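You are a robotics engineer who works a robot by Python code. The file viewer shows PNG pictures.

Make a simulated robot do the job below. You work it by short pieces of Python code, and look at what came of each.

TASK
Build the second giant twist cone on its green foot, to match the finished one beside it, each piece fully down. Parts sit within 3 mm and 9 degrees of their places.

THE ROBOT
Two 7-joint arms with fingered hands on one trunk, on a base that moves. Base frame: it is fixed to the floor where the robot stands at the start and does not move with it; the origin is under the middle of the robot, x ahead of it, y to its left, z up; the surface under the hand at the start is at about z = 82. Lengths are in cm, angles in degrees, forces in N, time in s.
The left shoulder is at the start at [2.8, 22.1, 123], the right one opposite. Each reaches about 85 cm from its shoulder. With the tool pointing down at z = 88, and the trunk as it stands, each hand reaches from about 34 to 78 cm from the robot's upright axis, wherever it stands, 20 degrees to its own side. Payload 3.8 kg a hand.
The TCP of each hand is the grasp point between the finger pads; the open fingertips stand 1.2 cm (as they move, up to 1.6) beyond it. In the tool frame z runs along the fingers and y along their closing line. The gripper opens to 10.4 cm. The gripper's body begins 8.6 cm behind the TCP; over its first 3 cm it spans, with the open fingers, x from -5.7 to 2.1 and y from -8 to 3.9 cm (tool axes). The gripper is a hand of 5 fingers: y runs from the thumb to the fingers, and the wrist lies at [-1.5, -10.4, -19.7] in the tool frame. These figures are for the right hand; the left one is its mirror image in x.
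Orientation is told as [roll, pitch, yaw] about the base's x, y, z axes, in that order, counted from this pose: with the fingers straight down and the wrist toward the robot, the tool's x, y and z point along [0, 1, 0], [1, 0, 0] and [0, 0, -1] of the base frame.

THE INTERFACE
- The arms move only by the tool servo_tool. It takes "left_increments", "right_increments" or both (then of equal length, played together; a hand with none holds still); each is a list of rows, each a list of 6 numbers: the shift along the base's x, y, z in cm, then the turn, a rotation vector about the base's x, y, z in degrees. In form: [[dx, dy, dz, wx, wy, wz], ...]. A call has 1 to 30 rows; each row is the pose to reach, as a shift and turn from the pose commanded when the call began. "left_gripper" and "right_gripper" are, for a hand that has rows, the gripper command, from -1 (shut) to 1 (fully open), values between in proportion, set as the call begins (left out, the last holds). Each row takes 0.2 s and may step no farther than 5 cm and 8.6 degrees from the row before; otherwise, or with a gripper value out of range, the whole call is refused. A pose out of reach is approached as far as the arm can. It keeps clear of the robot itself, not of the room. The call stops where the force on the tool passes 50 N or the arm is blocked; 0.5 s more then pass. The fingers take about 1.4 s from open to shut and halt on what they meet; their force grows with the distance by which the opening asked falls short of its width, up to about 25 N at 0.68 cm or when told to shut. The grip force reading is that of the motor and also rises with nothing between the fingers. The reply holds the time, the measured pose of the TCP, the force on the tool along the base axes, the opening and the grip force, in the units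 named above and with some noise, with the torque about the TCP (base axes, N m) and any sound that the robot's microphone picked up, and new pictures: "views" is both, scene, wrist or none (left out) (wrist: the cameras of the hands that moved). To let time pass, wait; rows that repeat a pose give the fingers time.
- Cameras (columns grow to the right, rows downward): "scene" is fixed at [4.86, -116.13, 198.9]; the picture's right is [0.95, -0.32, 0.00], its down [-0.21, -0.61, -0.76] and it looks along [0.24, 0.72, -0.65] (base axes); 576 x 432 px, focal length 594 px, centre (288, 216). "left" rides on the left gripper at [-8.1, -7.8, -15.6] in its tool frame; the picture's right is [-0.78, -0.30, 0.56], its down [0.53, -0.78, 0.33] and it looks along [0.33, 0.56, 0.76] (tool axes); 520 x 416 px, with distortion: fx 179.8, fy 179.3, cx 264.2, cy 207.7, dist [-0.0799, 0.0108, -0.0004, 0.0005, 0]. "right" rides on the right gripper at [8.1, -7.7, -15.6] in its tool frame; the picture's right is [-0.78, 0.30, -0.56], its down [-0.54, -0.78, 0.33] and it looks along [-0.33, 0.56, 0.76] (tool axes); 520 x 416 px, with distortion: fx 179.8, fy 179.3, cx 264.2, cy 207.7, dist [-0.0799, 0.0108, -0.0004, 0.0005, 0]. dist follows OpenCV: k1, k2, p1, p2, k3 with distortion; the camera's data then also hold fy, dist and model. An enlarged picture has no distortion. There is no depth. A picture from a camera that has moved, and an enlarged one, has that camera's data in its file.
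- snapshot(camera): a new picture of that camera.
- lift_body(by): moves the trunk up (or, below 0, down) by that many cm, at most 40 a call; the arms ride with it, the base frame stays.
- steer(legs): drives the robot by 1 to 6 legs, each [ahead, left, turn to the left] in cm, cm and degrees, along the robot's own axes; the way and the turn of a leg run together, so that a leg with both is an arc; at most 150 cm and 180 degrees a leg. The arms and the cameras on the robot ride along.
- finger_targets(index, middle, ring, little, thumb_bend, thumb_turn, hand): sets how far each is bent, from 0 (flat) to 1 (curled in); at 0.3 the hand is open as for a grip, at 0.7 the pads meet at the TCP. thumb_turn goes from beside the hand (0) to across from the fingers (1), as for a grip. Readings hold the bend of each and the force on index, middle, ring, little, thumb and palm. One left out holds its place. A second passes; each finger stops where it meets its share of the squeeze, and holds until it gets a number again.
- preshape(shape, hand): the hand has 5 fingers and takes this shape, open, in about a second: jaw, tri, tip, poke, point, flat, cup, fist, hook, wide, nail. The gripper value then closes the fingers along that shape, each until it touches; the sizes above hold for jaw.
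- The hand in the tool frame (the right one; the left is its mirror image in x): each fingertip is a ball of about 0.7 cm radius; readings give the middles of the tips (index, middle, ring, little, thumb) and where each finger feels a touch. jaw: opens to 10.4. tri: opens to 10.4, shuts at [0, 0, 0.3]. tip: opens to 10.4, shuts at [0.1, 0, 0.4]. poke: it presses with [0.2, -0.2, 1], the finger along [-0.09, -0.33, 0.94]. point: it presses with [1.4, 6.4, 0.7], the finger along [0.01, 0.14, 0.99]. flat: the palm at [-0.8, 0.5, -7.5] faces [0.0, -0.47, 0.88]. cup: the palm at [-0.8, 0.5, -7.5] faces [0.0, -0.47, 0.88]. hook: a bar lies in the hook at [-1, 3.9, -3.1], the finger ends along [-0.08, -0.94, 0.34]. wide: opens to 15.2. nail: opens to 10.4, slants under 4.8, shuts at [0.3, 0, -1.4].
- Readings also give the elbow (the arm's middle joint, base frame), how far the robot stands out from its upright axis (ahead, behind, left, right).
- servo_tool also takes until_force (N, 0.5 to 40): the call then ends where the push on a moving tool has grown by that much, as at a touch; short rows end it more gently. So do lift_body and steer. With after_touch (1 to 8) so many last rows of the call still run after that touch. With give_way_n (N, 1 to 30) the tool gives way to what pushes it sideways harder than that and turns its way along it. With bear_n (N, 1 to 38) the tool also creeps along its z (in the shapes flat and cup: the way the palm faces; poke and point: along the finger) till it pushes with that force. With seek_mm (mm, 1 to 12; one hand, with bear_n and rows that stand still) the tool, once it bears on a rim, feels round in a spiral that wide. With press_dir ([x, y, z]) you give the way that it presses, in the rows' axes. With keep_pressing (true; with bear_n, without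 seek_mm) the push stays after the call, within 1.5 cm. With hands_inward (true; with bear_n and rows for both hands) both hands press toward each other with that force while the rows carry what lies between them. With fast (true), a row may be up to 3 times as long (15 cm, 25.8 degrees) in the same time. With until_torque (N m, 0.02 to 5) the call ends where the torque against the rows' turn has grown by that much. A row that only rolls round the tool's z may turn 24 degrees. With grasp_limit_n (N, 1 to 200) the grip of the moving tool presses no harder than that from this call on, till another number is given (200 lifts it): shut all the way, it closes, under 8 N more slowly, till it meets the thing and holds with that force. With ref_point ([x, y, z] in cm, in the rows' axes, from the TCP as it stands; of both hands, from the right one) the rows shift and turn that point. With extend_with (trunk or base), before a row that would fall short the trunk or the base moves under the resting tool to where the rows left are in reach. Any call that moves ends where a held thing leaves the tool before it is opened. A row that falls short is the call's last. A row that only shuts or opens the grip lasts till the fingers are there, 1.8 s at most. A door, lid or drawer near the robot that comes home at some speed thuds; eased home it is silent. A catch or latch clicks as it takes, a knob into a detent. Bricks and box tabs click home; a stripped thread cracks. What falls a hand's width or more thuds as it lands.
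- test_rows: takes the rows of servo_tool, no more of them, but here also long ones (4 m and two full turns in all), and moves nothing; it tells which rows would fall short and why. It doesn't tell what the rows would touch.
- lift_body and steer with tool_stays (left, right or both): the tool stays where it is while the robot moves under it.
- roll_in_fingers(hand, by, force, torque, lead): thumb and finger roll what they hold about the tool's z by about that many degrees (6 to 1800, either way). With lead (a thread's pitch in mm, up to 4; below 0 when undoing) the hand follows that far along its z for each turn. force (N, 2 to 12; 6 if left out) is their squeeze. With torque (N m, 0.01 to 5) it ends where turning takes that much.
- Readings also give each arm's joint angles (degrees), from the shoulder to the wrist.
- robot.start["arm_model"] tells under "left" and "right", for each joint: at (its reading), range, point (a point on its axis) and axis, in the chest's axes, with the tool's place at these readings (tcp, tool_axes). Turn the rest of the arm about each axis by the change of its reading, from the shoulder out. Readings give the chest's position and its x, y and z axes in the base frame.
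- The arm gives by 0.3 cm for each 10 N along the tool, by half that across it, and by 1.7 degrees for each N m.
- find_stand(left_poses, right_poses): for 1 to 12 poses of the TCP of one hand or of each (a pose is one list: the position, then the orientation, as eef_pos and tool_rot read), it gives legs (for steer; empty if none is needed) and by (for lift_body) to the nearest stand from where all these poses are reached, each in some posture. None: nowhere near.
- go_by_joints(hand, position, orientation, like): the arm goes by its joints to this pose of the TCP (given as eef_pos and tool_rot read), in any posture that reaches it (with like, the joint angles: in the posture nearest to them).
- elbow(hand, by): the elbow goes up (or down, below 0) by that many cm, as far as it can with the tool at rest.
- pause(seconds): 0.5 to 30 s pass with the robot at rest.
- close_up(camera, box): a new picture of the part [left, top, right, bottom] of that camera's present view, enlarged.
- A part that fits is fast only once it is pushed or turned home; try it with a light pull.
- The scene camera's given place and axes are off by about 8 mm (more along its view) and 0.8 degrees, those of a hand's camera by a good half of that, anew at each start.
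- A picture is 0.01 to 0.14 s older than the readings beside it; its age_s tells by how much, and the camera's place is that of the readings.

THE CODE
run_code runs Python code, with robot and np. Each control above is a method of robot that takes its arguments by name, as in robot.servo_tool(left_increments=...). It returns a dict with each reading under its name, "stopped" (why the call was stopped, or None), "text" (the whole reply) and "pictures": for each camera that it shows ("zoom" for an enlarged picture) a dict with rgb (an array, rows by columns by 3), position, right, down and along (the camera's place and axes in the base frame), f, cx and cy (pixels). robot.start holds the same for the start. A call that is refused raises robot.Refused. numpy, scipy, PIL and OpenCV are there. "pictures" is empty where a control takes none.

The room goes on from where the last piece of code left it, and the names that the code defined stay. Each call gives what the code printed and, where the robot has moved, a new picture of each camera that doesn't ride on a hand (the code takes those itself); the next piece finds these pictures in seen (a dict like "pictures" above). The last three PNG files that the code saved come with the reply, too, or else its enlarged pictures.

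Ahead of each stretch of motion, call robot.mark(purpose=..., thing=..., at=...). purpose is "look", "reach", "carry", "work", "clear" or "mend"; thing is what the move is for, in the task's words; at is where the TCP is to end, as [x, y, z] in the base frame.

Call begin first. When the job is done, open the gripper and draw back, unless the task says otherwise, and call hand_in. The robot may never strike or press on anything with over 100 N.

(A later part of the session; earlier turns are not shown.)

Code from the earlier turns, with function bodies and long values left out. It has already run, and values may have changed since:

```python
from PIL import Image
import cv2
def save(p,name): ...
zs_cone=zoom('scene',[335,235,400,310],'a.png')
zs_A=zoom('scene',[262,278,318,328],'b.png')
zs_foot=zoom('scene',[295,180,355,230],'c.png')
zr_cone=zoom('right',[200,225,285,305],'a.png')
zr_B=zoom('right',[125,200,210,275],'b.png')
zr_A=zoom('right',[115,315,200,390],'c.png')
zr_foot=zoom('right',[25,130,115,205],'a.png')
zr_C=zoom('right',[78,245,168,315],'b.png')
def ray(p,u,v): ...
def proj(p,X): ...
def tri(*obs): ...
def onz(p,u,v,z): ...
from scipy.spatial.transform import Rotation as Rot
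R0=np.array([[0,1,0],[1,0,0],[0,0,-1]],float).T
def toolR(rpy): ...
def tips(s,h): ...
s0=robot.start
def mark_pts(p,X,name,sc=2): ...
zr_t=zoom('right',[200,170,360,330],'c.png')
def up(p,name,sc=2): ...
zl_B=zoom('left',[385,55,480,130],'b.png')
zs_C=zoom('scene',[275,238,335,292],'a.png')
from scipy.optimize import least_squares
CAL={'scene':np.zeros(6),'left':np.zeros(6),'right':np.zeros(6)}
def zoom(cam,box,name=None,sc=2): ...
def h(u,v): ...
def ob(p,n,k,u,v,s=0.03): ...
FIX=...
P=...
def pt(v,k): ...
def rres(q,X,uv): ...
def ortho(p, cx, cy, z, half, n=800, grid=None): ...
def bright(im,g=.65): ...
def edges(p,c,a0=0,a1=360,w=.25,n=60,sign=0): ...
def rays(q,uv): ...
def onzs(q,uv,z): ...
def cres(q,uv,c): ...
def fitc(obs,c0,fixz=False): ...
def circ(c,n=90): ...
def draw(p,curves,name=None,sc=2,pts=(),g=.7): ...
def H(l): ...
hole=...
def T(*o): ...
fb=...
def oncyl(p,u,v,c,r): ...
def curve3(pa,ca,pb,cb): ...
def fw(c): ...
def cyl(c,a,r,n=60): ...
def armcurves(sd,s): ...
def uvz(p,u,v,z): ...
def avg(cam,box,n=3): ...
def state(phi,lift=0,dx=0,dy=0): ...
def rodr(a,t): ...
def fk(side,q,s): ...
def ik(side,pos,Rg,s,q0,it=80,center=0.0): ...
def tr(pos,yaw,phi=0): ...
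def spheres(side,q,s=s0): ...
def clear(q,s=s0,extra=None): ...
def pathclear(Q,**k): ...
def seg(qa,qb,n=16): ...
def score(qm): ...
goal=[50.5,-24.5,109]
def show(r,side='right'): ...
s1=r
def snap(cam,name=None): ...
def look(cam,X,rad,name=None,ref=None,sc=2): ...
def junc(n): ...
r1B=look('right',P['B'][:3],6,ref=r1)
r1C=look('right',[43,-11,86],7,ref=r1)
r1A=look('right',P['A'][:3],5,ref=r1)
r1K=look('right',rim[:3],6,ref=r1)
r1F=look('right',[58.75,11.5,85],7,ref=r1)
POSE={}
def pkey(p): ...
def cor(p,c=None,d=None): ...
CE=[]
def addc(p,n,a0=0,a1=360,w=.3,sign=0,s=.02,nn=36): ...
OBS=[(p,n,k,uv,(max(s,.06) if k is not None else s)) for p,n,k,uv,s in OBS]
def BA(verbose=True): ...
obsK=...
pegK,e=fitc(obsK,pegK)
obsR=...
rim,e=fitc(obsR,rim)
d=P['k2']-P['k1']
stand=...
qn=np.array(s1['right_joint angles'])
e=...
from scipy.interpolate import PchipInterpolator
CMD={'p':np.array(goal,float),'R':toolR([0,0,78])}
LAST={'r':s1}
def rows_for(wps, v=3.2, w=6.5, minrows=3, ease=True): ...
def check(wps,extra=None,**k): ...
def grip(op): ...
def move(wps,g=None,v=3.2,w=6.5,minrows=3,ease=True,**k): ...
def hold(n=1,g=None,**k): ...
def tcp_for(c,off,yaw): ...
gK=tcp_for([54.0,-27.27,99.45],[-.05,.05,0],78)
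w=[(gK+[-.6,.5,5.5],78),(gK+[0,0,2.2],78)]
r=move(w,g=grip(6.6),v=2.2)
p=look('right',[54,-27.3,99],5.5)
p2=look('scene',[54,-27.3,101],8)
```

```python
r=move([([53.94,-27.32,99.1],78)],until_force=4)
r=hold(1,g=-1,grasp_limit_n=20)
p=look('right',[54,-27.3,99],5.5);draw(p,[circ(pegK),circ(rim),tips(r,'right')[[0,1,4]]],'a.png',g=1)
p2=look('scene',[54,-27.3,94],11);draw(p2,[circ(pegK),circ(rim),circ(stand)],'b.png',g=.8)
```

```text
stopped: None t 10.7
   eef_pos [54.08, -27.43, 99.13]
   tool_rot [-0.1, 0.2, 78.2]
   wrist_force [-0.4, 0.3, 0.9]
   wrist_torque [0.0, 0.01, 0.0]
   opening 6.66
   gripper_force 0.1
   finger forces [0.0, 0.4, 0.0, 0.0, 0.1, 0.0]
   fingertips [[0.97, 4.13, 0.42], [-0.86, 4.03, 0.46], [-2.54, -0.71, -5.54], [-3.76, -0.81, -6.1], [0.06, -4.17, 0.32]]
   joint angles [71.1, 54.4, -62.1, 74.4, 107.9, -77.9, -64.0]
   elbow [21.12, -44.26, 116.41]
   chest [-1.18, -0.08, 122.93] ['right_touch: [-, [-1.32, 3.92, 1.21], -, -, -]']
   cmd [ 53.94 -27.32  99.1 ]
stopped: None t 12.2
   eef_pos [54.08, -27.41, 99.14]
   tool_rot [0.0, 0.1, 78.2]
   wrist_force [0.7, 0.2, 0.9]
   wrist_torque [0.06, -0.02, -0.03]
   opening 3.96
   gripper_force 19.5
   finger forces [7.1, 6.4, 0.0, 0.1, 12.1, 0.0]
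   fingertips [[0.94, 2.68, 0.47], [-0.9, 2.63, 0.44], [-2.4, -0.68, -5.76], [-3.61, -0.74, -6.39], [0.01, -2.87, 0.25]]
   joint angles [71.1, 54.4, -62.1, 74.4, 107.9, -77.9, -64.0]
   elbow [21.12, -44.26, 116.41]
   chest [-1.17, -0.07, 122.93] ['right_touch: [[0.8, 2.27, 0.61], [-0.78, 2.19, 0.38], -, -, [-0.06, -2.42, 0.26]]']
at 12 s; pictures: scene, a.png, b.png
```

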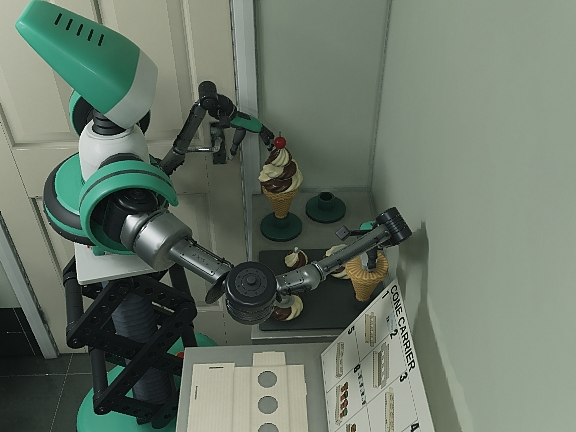

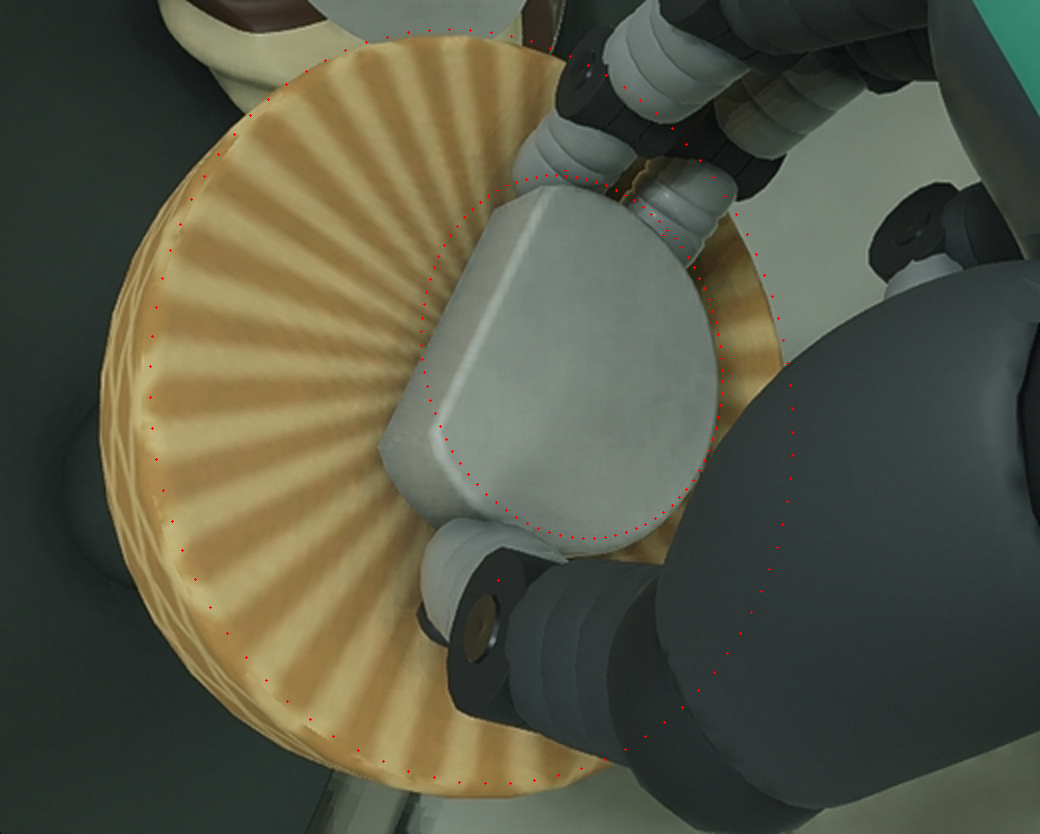

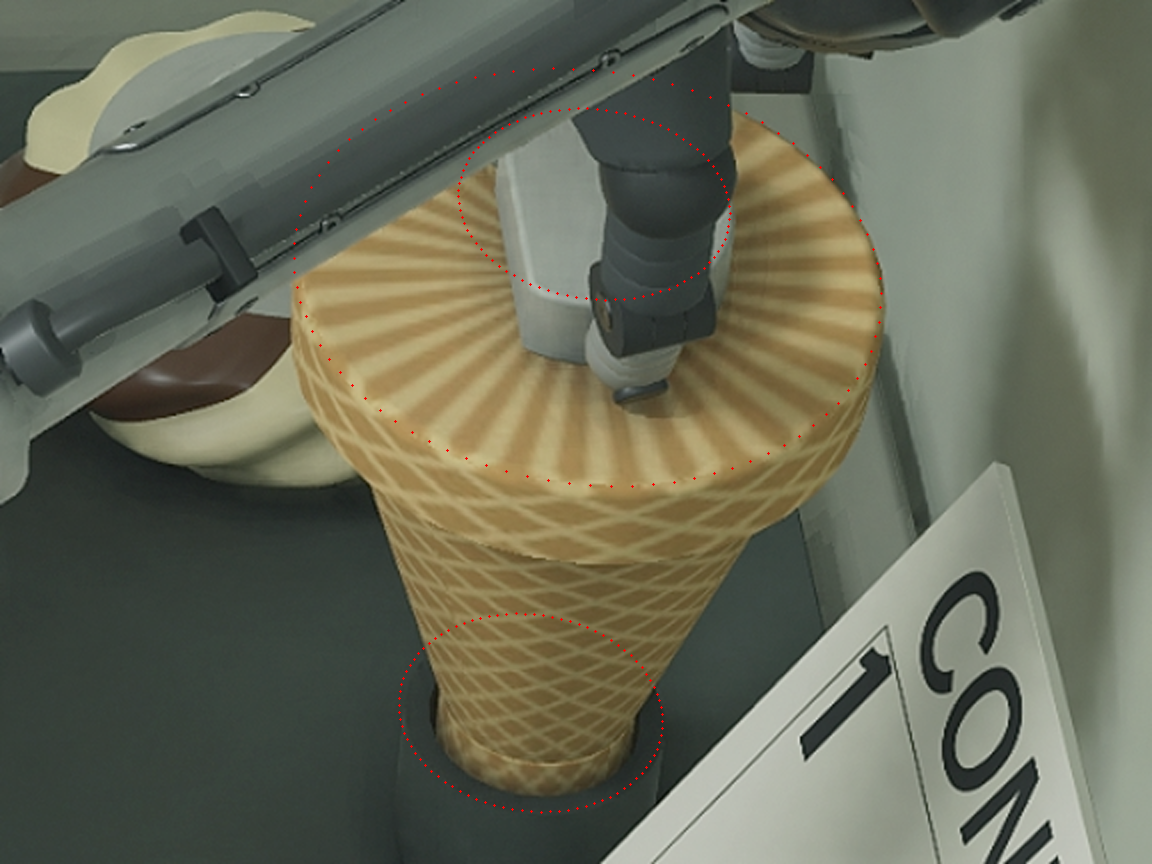

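```python
robot.mark(purpose='carry',thing='waffle cone',at=[58.84,11.56,99.8])
r=move([([53.94,-27.32,103.6],78),([53.9,-26.6,106.8],78)],v=1.5)
pK1=look('right',[54,-26.6,104],6.5);draw(pK1,[],'a.png',g=.9)
pK2=look('scene',[54,-26.6,97],11);draw(pK2,[],'b.png',g=.7)
pK3=look('left',[54,-26.6,93],7);draw(pK3,[],'c.png',g=.7)
```

```text
stopped: None t 14.3
   eef_pos [53.91, -26.63, 106.83]
   tool_rot [0.0, 0.2, 78.2]
   wrist_force [0.0, -0.7, -1.3]
   wrist_torque [-0.02, 0.0, 0.01]
   opening 3.67
   gripper_force 20.7
   finger forces [8.9, 9.6, 0.0, 0.1, 19.2, 0.1]
   fingertips [[0.94, 2.68, 0.47], [-0.9, 2.63, 0.44], [-2.48, -0.36, -6.61], [-3.74, -0.54, -7.13], [0.01, -2.87, 0.25]]
   joint angles [78.7, 53.6, -60.5, 75.2, 108.3, -84.8, -57.8]
   elbow [21.82, -44.02, 119.13]
   chest [-1.15, 0.01, 123.07] ['right_touch: [[0.83, 2.3, 0.44], [-0.89, 2.14, 0.34], -, -, [0.01, -2.41, 0.29]]']
   cmd [ 53.9 -26.6 106.8]
at 14 s; pictures: scene, a.png, b.png, c.png
```

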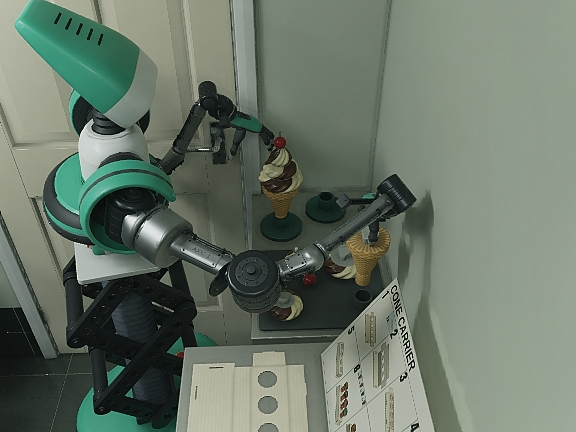

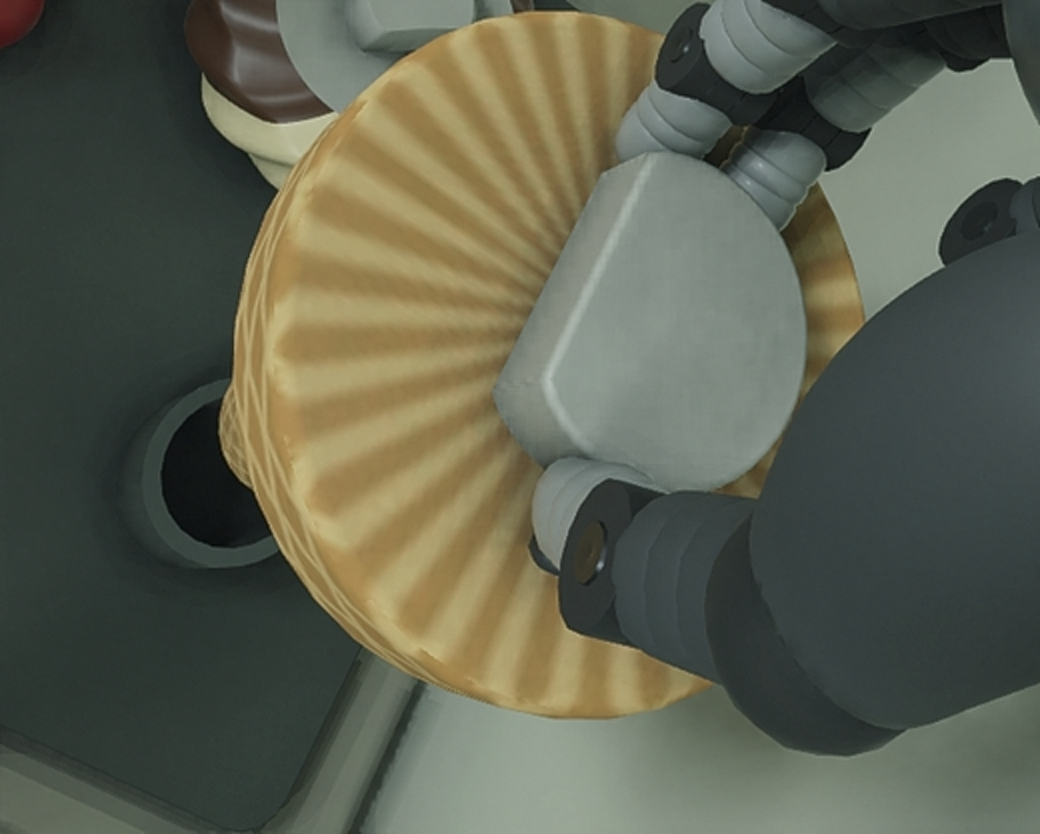

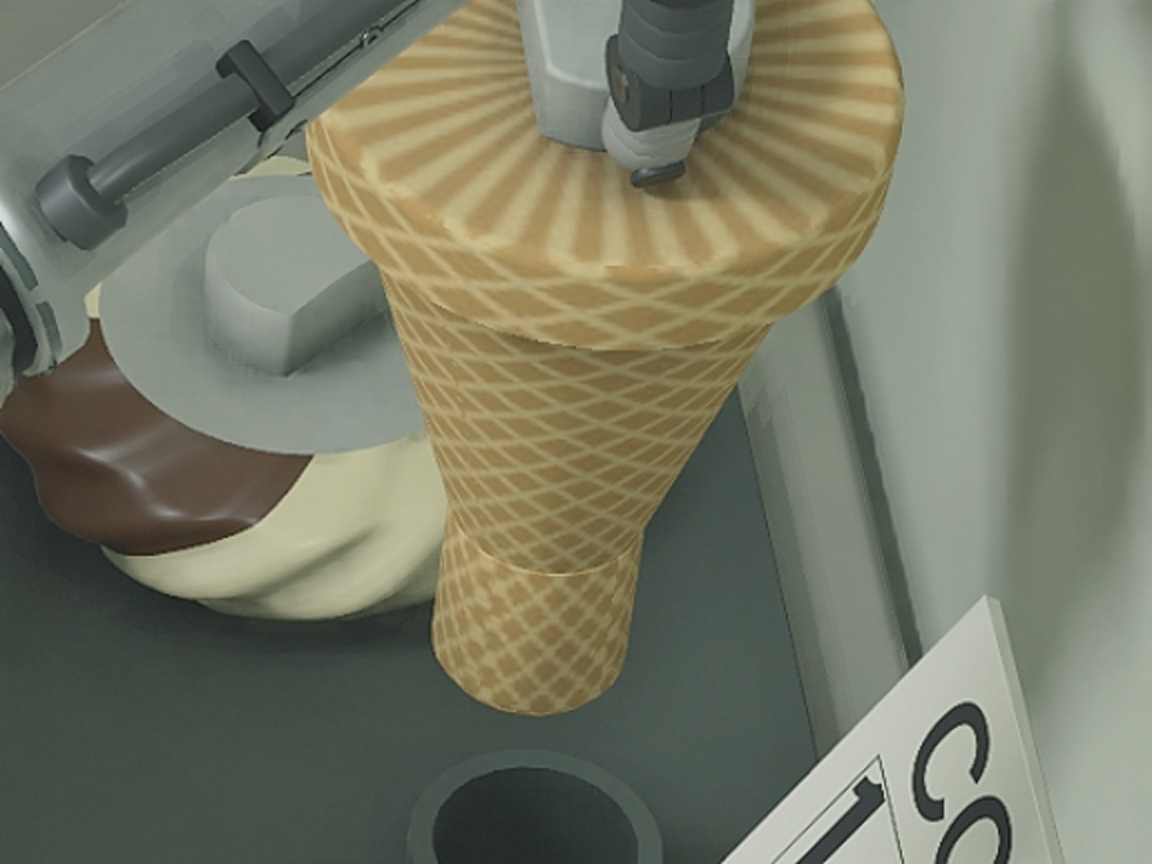

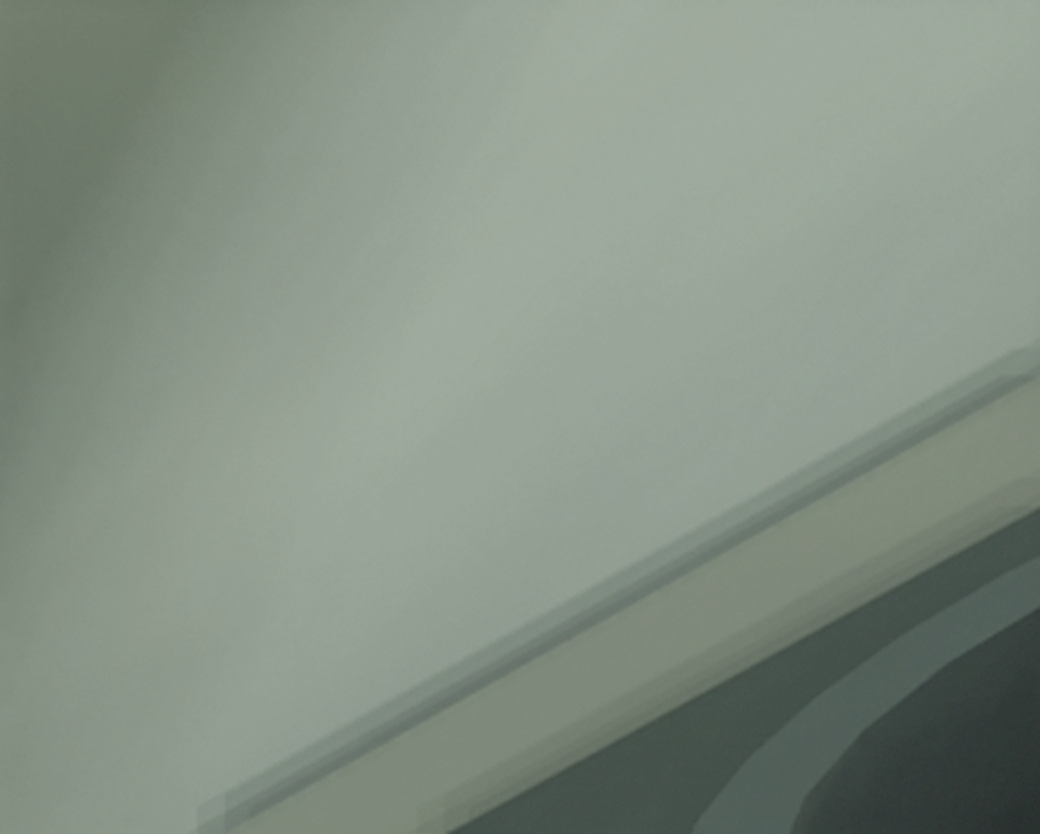

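```python
rK=LAST['r']
pK4=look('right',[53.9,-26.7,91.5],3);pK5=look('scene',[53.9,-26.7,92],4)
def frame(x):  # x,y,z,rx,ry,yaw
    return np.array(x[:3]),Rot.from_rotvec([x[3],x[4],0],degrees=True).as_matrix()@Rot.from_euler('z',x[5],degrees=True).as_matrix()
def lres(q,uv,o,R,z,r):
    d=rays(q,uv)@R;c=(q['position']-o)@R;X=c+d*((z-c[2])/d[:,2])[:,None];return np.hypot(X[:,0],X[:,1])-r
def lcirc(o,R,z,r,n=90):
    return o+circ([0,0,z,r],n)@R.T
obs=[(pK1,H([(700,158),(760,200),(795,260),(806,330),(790,425),(740,480)]),'peg'),
     (pK1,H([(540,11),(460,28),(620,20),(850,250),(862,310),(600,718),(690,698)]),'rim'),
     (pK2,H([(902,70),(880,10),(860,180),(760,245),(640,268),(500,245),(380,190)]),'rim'),
     (pK2,H([(480,552),(510,568),(560,574),(600,567),(628,548)]),'neck'),
     (pK2,H([(436,655),(460,690),(500,711),(540,715),(590,702),(620,668)]),'bot'),
     (pK1,H([(219,425),(222,400),(226,458),(240,478)]),'bot')]
def f(x):
    o,R=frame(np.r_[x[:5],0]);D={'peg':(1.48,2.36),'rim':(-.2,5.14),'neck':(x[5],x[6]),'bot':(x[7],x[6])}
    return np.concatenate([lres(cor(p),uv,o,R,*D[n])/.04 for p,uv,n in obs]+[[(x[5]+11.6)/.15,(x[2]-105.5)/.15]])
s=least_squares(f,[53.8,-26.6,105.5,0,0,-11.6,1.72,-14.8],loss='soft_l1');print(s.x.round(2),s.fun.round(1))
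oK,RK=frame(np.r_[s.x[:5],0]);zb=s.x[7];rb=s.x[6];zn=s.x[5]
tipK=oK+RK@[0,0,zb];print('tip',tipK.round(2),'rel',(tipK-rK['right_eef_pos']).round(2))
draw(pK4,[lcirc(oK,RK,zb,rb,40),lcirc(oK,RK,zn,rb,40)],'a.png');draw(pK5,[lcirc(oK,RK,zb,rb,40),lcirc(oK,RK,zn,rb,40)],'b.png')
```

```text
[ 53.84 -26.56 105.69  -0.65   0.72 -11.08   1.75 -14.77] [-0.6 -0.  -0.5 -2.1  0.5  1.7 -0.1  0.2 -0.5 -0.5 -2.8  0.2 -0.2  3.5  4.2 -1.  -1.5 -0.4 -2.4  1.1 -0.3  0.1 -0.7  0.3  0.5 -0.5  0.   0.5 -0.2 -0.2  0.2
  1.6  4.  -1.  -3.   3.4  1.2]
tip [ 53.65 -26.73  90.92] rel [ -0.26  -0.1  -15.91]
at 14 s; pictures: a.png, b.png
```

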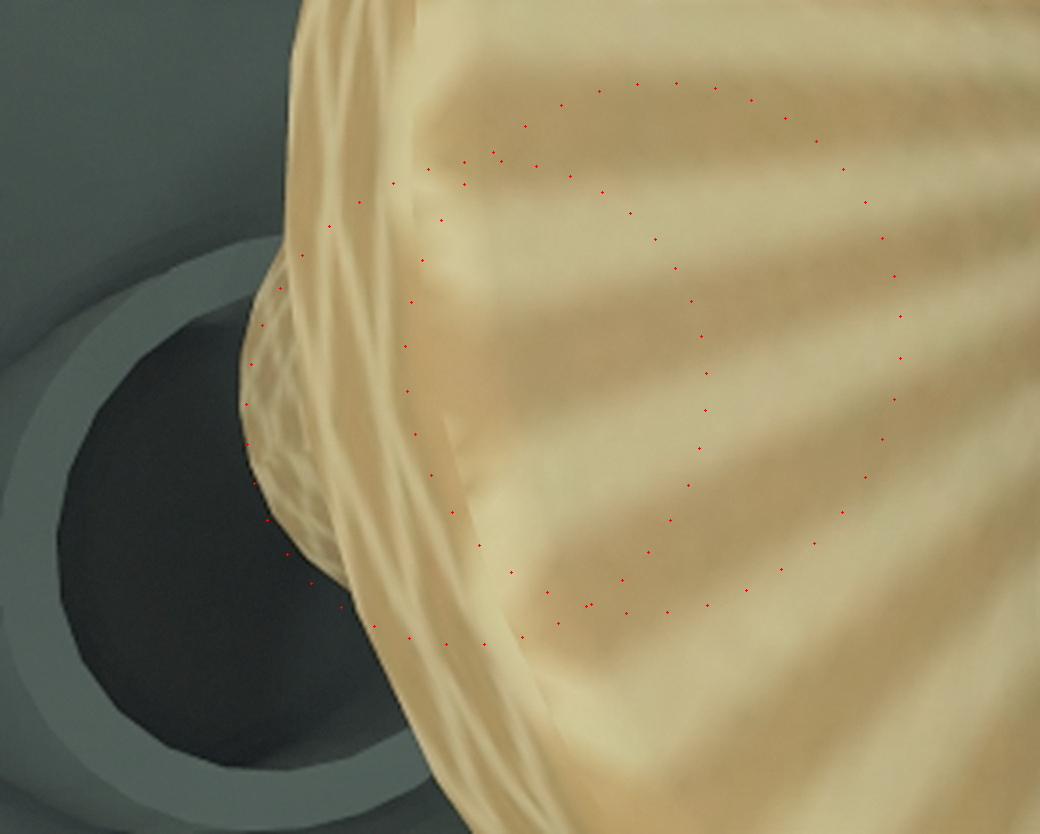

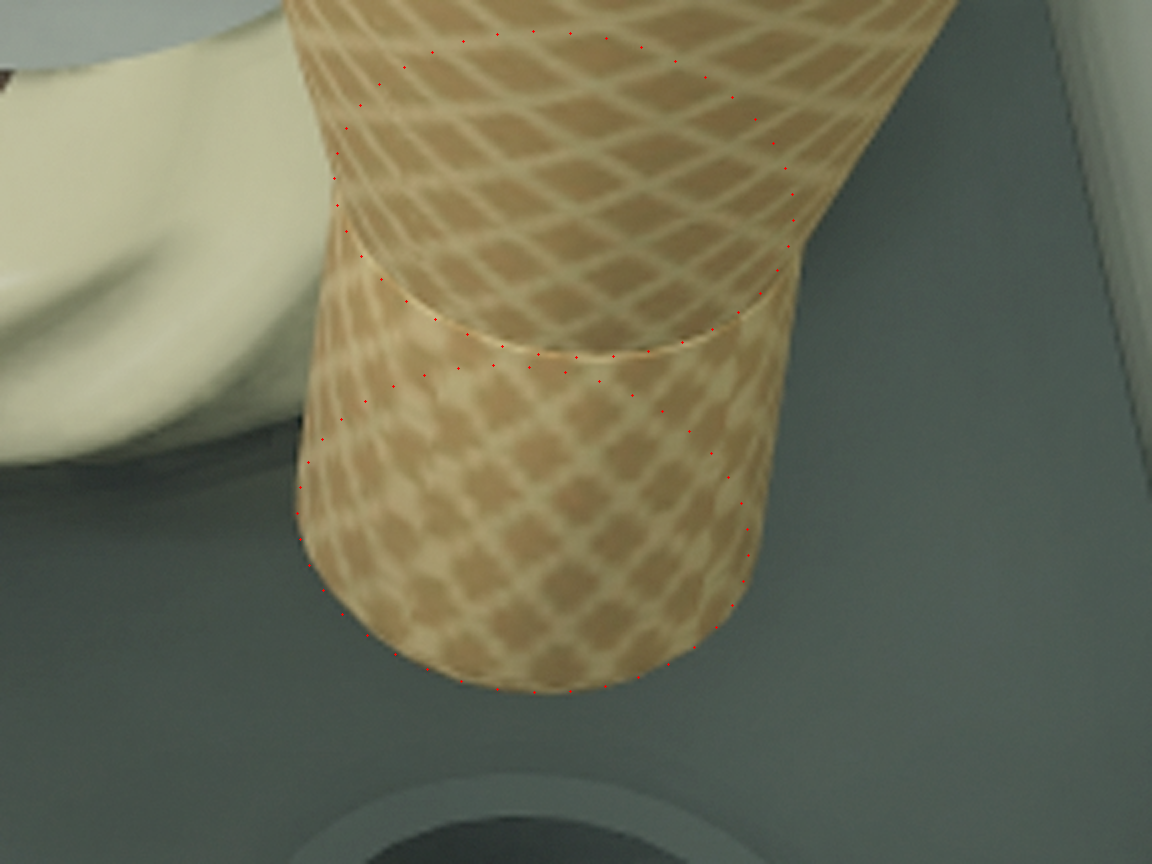

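```python
w=[([55.6,-10,107.3],78),([58.4,7.5,106],78),([59.04,11.6,104.3],78)]
t=check(w,v=2.8)
if t.startswith('every'):
    r=move(w,v=2.8)
    pK4=look('right',[58.84,11.56,87.5],3.5);pK5=look('scene',[58.84,11.56,88.5],4.5)
    d=np.array(r['right_eef_pos'])-rK['right_eef_pos']
    draw(pK4,[lcirc(oK+d,RK,zb,rb,40),circ(P['hole'],40)],'a.png');draw(pK5,[lcirc(oK+d,RK,zb,rb,40),circ(P['hole'],40)],'b.png')
    snap('right','c.png')
```

```text
18 rows; every row is in reach 
  [ 87.  -2. -71.  42.  94. -68. -40.] {'front': (3.4, 'j6'), 'leftwall': (1.5, 'pip'), 'model': (5.8, 'cam'), 'poster': (9.2, 'tip'), 'larm': (12.3, 'pip')}
stopped: stopped in row 15 (right hand): the held thing left the tool; the commanded pose is now the measured one t 17.7
   eef_pos [57.82, 3.9, 106.51]
   tool_rot [0.3, 0.1, 78.2]
   wrist_force [-0.6, -1.4, -0.5]
   wrist_torque [0.04, -0.01, 0.03]
   opening 0.78
   gripper_force 0.1
   finger forces [0.0, 0.1, 0.0, 0.0, 0.0, 0.0]
   fingertips [[0.73, 1.35, 0.42], [-0.83, 1.09, 0.45], [-2.45, -0.72, -5.58], [-3.55, -0.99, -6.19], [0.06, -1.15, 0.32]]
   joint angles [85.2, 13.2, -67.7, 59.7, 93.7, -72.9, -36.1]
   elbow [31.73, -25.98, 119.63]
   chest [-1.12, -0.12, 123.13] []
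   cmd [ 57.82   3.9  106.51]
at 18 s; pictures: scene, a.png, b.png, c.png
```

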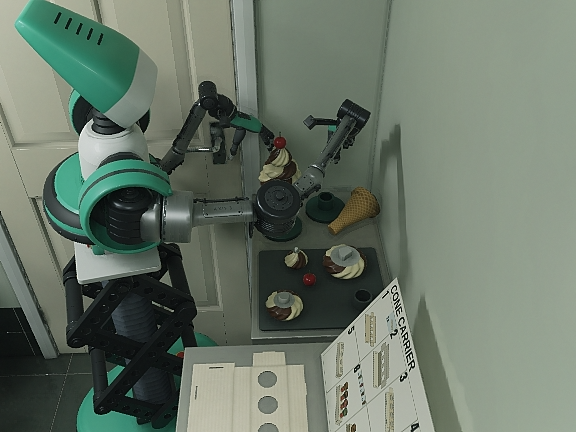

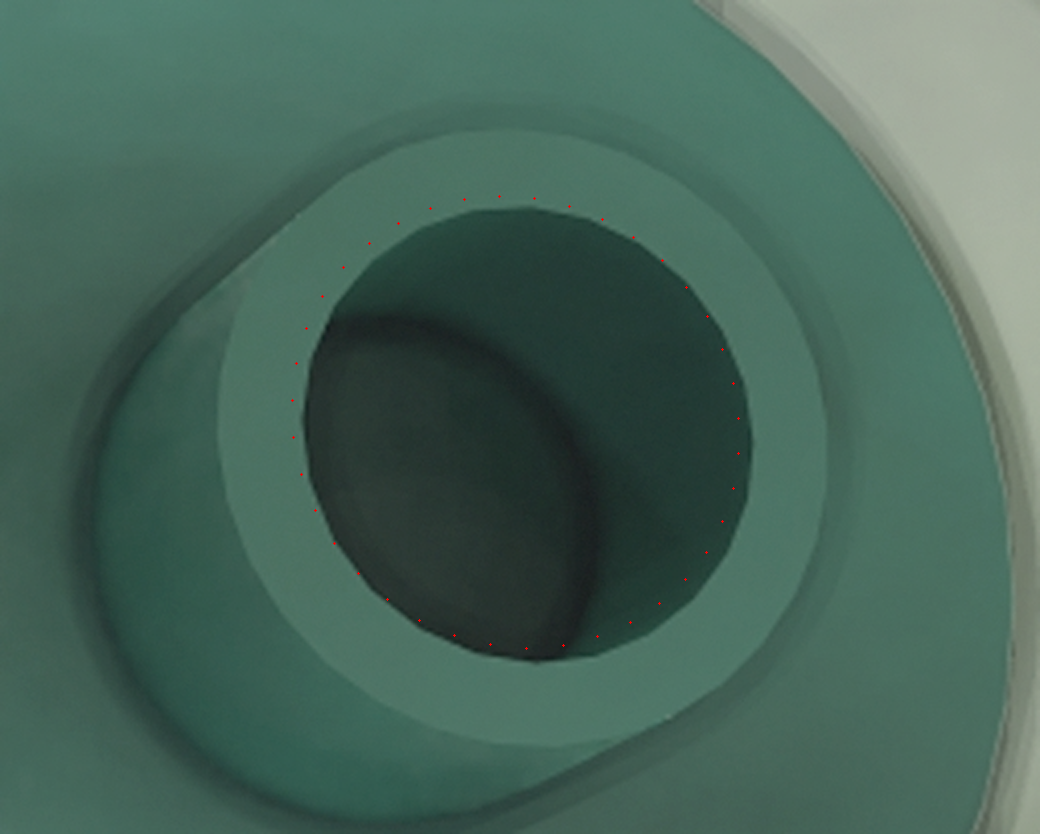

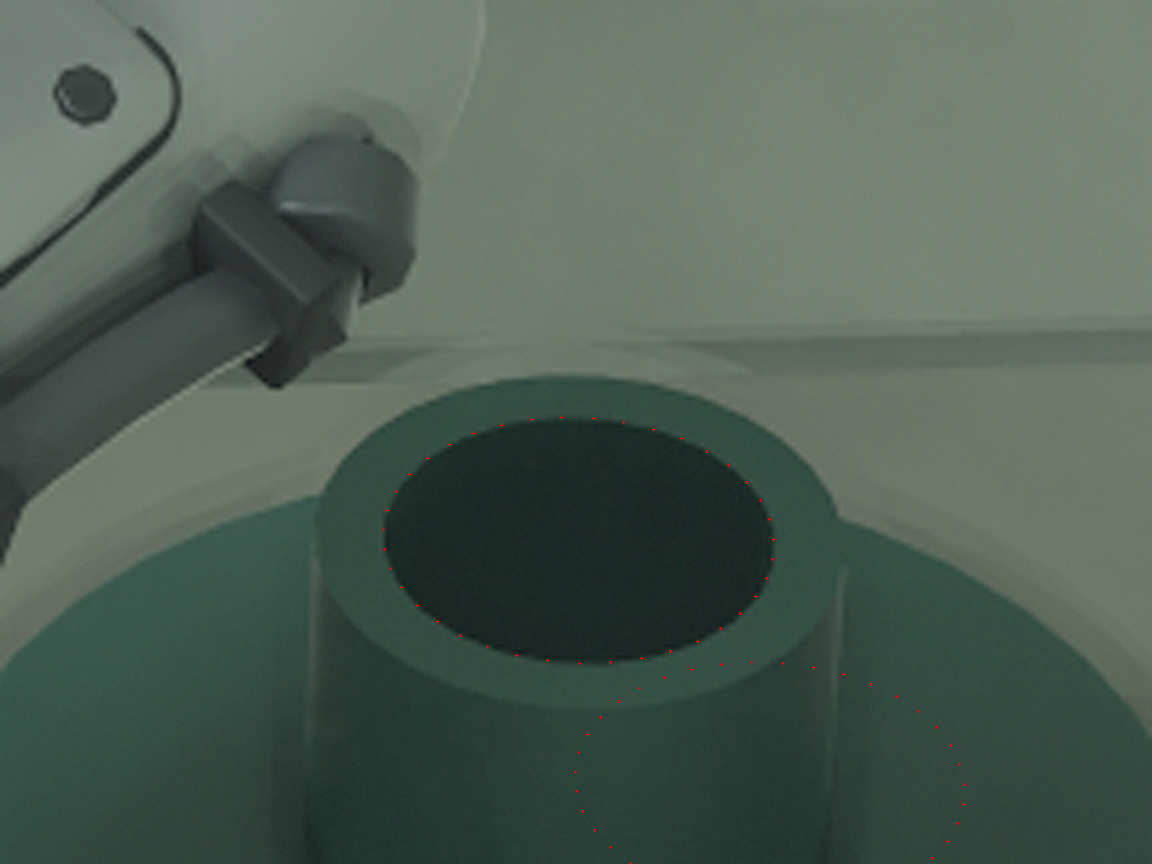

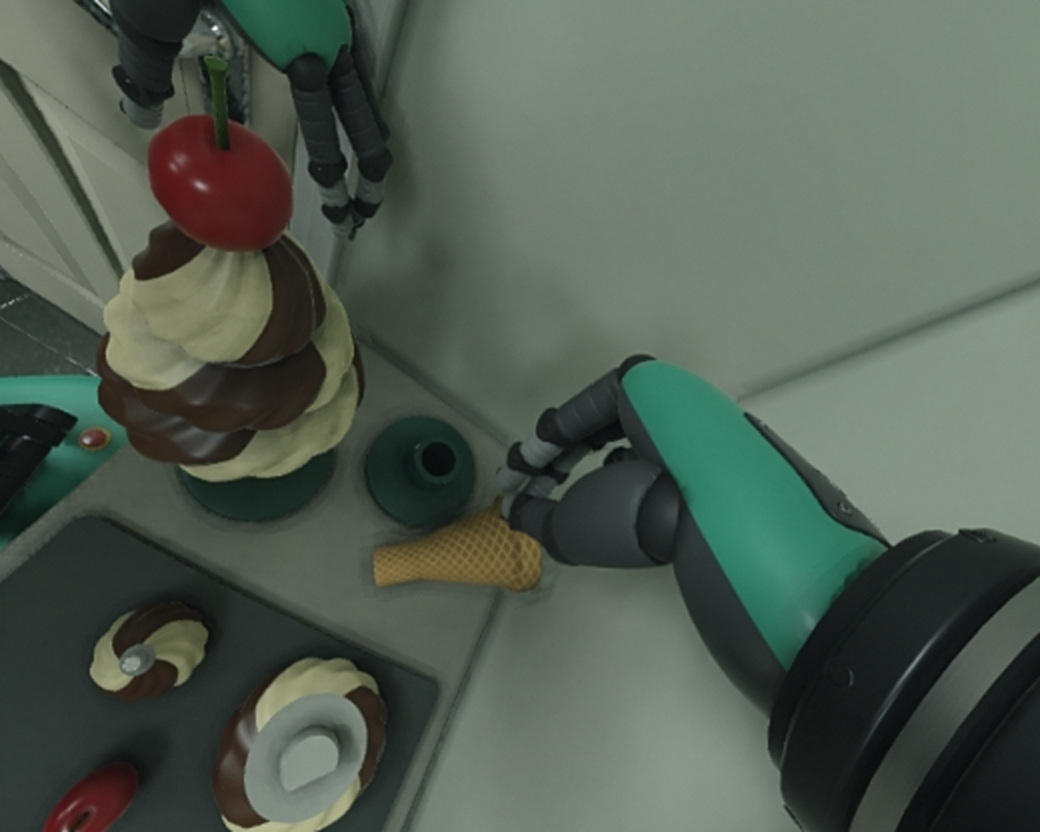

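```python
print(LAST['r']['text'])
r2=snap('right')
pL1=look('right',[63,3,86],11,ref=r2);draw(pL1,[],'a.png',g=.8)
pL2=look('scene',[63,3,86],13);draw(pL2,[circ(P['B']),circ(P['hole'])],'b.png',g=.7)
l2=snap('left','c.png')
```

```text
time: 17.7
left_eef_pos: [38.3, 19.36, 102.29]
left_tool_rot: [0.1, 0.0, 0.0]
left_wrist_force: [-0.4, 0.1, 0.1]
left_wrist_torque: [0.02, 0.01, 0.01]
left_opening: 10.37
left_gripper_force: 0.0
left_shape: jaw
left_bend: [0.3, 0.3, 0.3, 0.3, 0.3, 0.97]
left_finger forces: [0.1, 0.0, 0.1, 0.0, 0.0, 0.0]
left_fingertips: [[-0.59, 5.78, 0.34], [1.11, 5.88, 0.4], [2.8, 5.97, 0.04], [4.27, 5.66, -1.87], [0.0, -5.9, 0.21]]
left_joint angles: [12.5, 9.7, -4.4, 143.7, 7.1, -114.5, 11.5]
left_elbow: [10.28, 26.64, 95.03]
right_eef_pos: [57.82, 3.9, 106.51]
right_tool_rot: [0.3, 0.1, 78.2]
right_wrist_force: [-0.6, -1.4, -0.5]
right_wrist_torque: [0.04, -0.01, 0.03]
right_opening: 0.78
right_gripper_force: 0.1
right_shape: tri
right_bend: [0.65, 0.67, 0.95, 0.97, 0.67, 1.0]
right_finger forces: [0.0, 0.1, 0.0, 0.0, 0.0, 0.0]
right_fingertips: [[0.73, 1.35, 0.42], [-0.83, 1.09, 0.45], [-2.45, -0.72, -5.58], [-3.55, -0.99, -6.19], [0.06, -1.15, 0.32]]
right_joint angles: [85.2, 13.2, -67.7, 59.7, 93.7, -72.9, -36.1]
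right_elbow: [31.73, -25.98, 119.63]
right joints allow a turn about the tool's z of: [150.0, -30.0]
trunk travel left (down, up): [-30.3, 15.4]
robot x, y, heading: [-0.12, -0.11, 0.1]
stands out: [64.4, 36.5, 34.6, 35.6]
chest position: [-1.12, -0.12, 123.13]
chest axes: [[0.998, 0.0002, -0.0637], [-0.0001, 1.0, 0.0015], [0.0637, -0.0015, 0.998]]
stopped in row 15 (right hand): the held thing left the tool; the commanded pose is now the measured one
at 18 s; pictures: a.png, b.png, c.png
```

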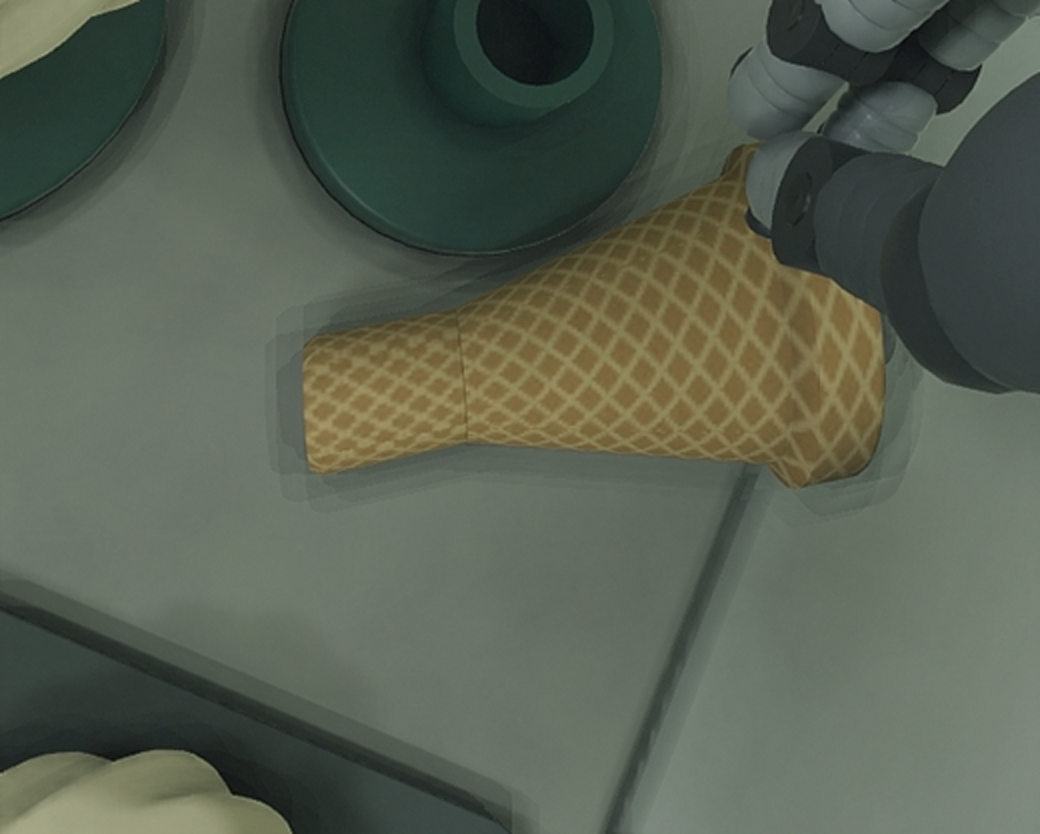

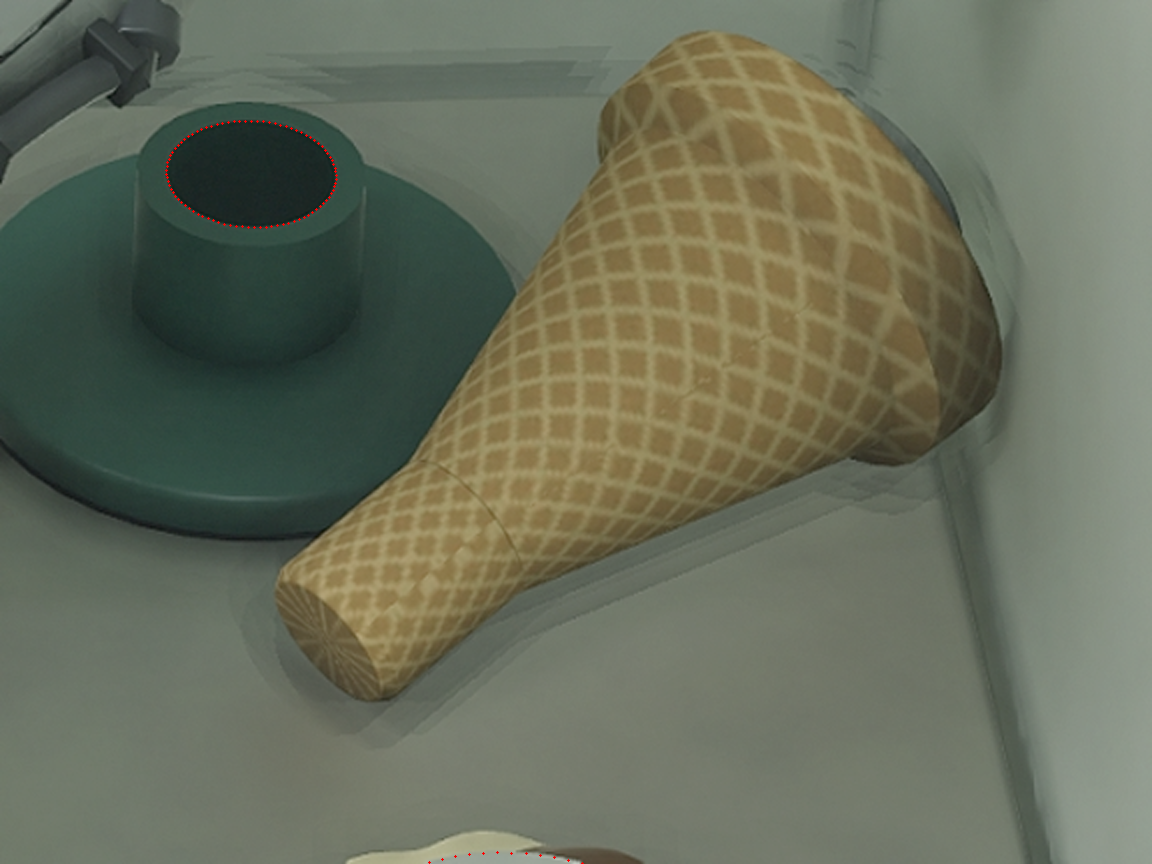

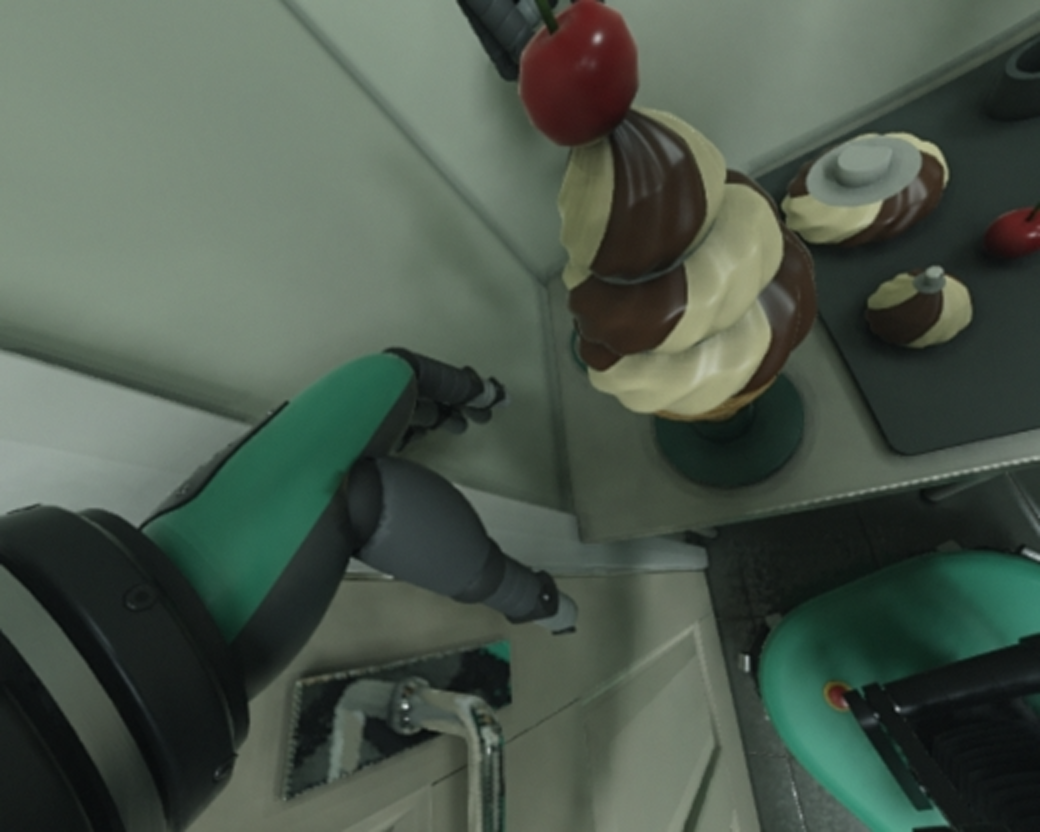

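```python
def toolview(p,dirn=None,f=1500,n=(700,700),tgt=(0,0,0)):
    # virtual view from the hand camera, aimed at a point in the tool frame
    M=np.array([[-0.78,0.30,-0.56],[-0.54,-0.78,0.33],[-0.33,0.56,0.76]])
    a=M@(np.array(tgt)-[8.1,-7.7,-15.6]);a/=np.linalg.norm(a);rr=np.cross([0,1,0],a);rr/=np.linalg.norm(rr);dd=np.cross(a,rr)
    u,v=np.meshgrid(np.arange(n[0])-n[0]/2,np.arange(n[1])-n[1]/2);D=a+u[...,None]/f*rr+v[...,None]/f*dd
    return cv2.remap(p['rgb'],(D[...,0]/D[...,2]*p['f']+p['cx']).astype(np.float32),(D[...,1]/D[...,2]*p['f']+p['cy']).astype(np.float32),cv2.INTER_CUBIC)
print(p['position'],p['cam'])
a=toolview(p,f=1300);b=toolview(pK1,f=1300)
for im in (a,b): im[::50,::3]=255;im[::3,::50]=255
Image.fromarray(np.hstack([a,b])).save('a.png')
pL3=look('scene',[68,5,88],6.5);draw(pL3,[],'b.png',g=.7)
```

```text
[ 44.48 -33.27 114.53] right
at 18 s; pictures: a.png, b.png
```

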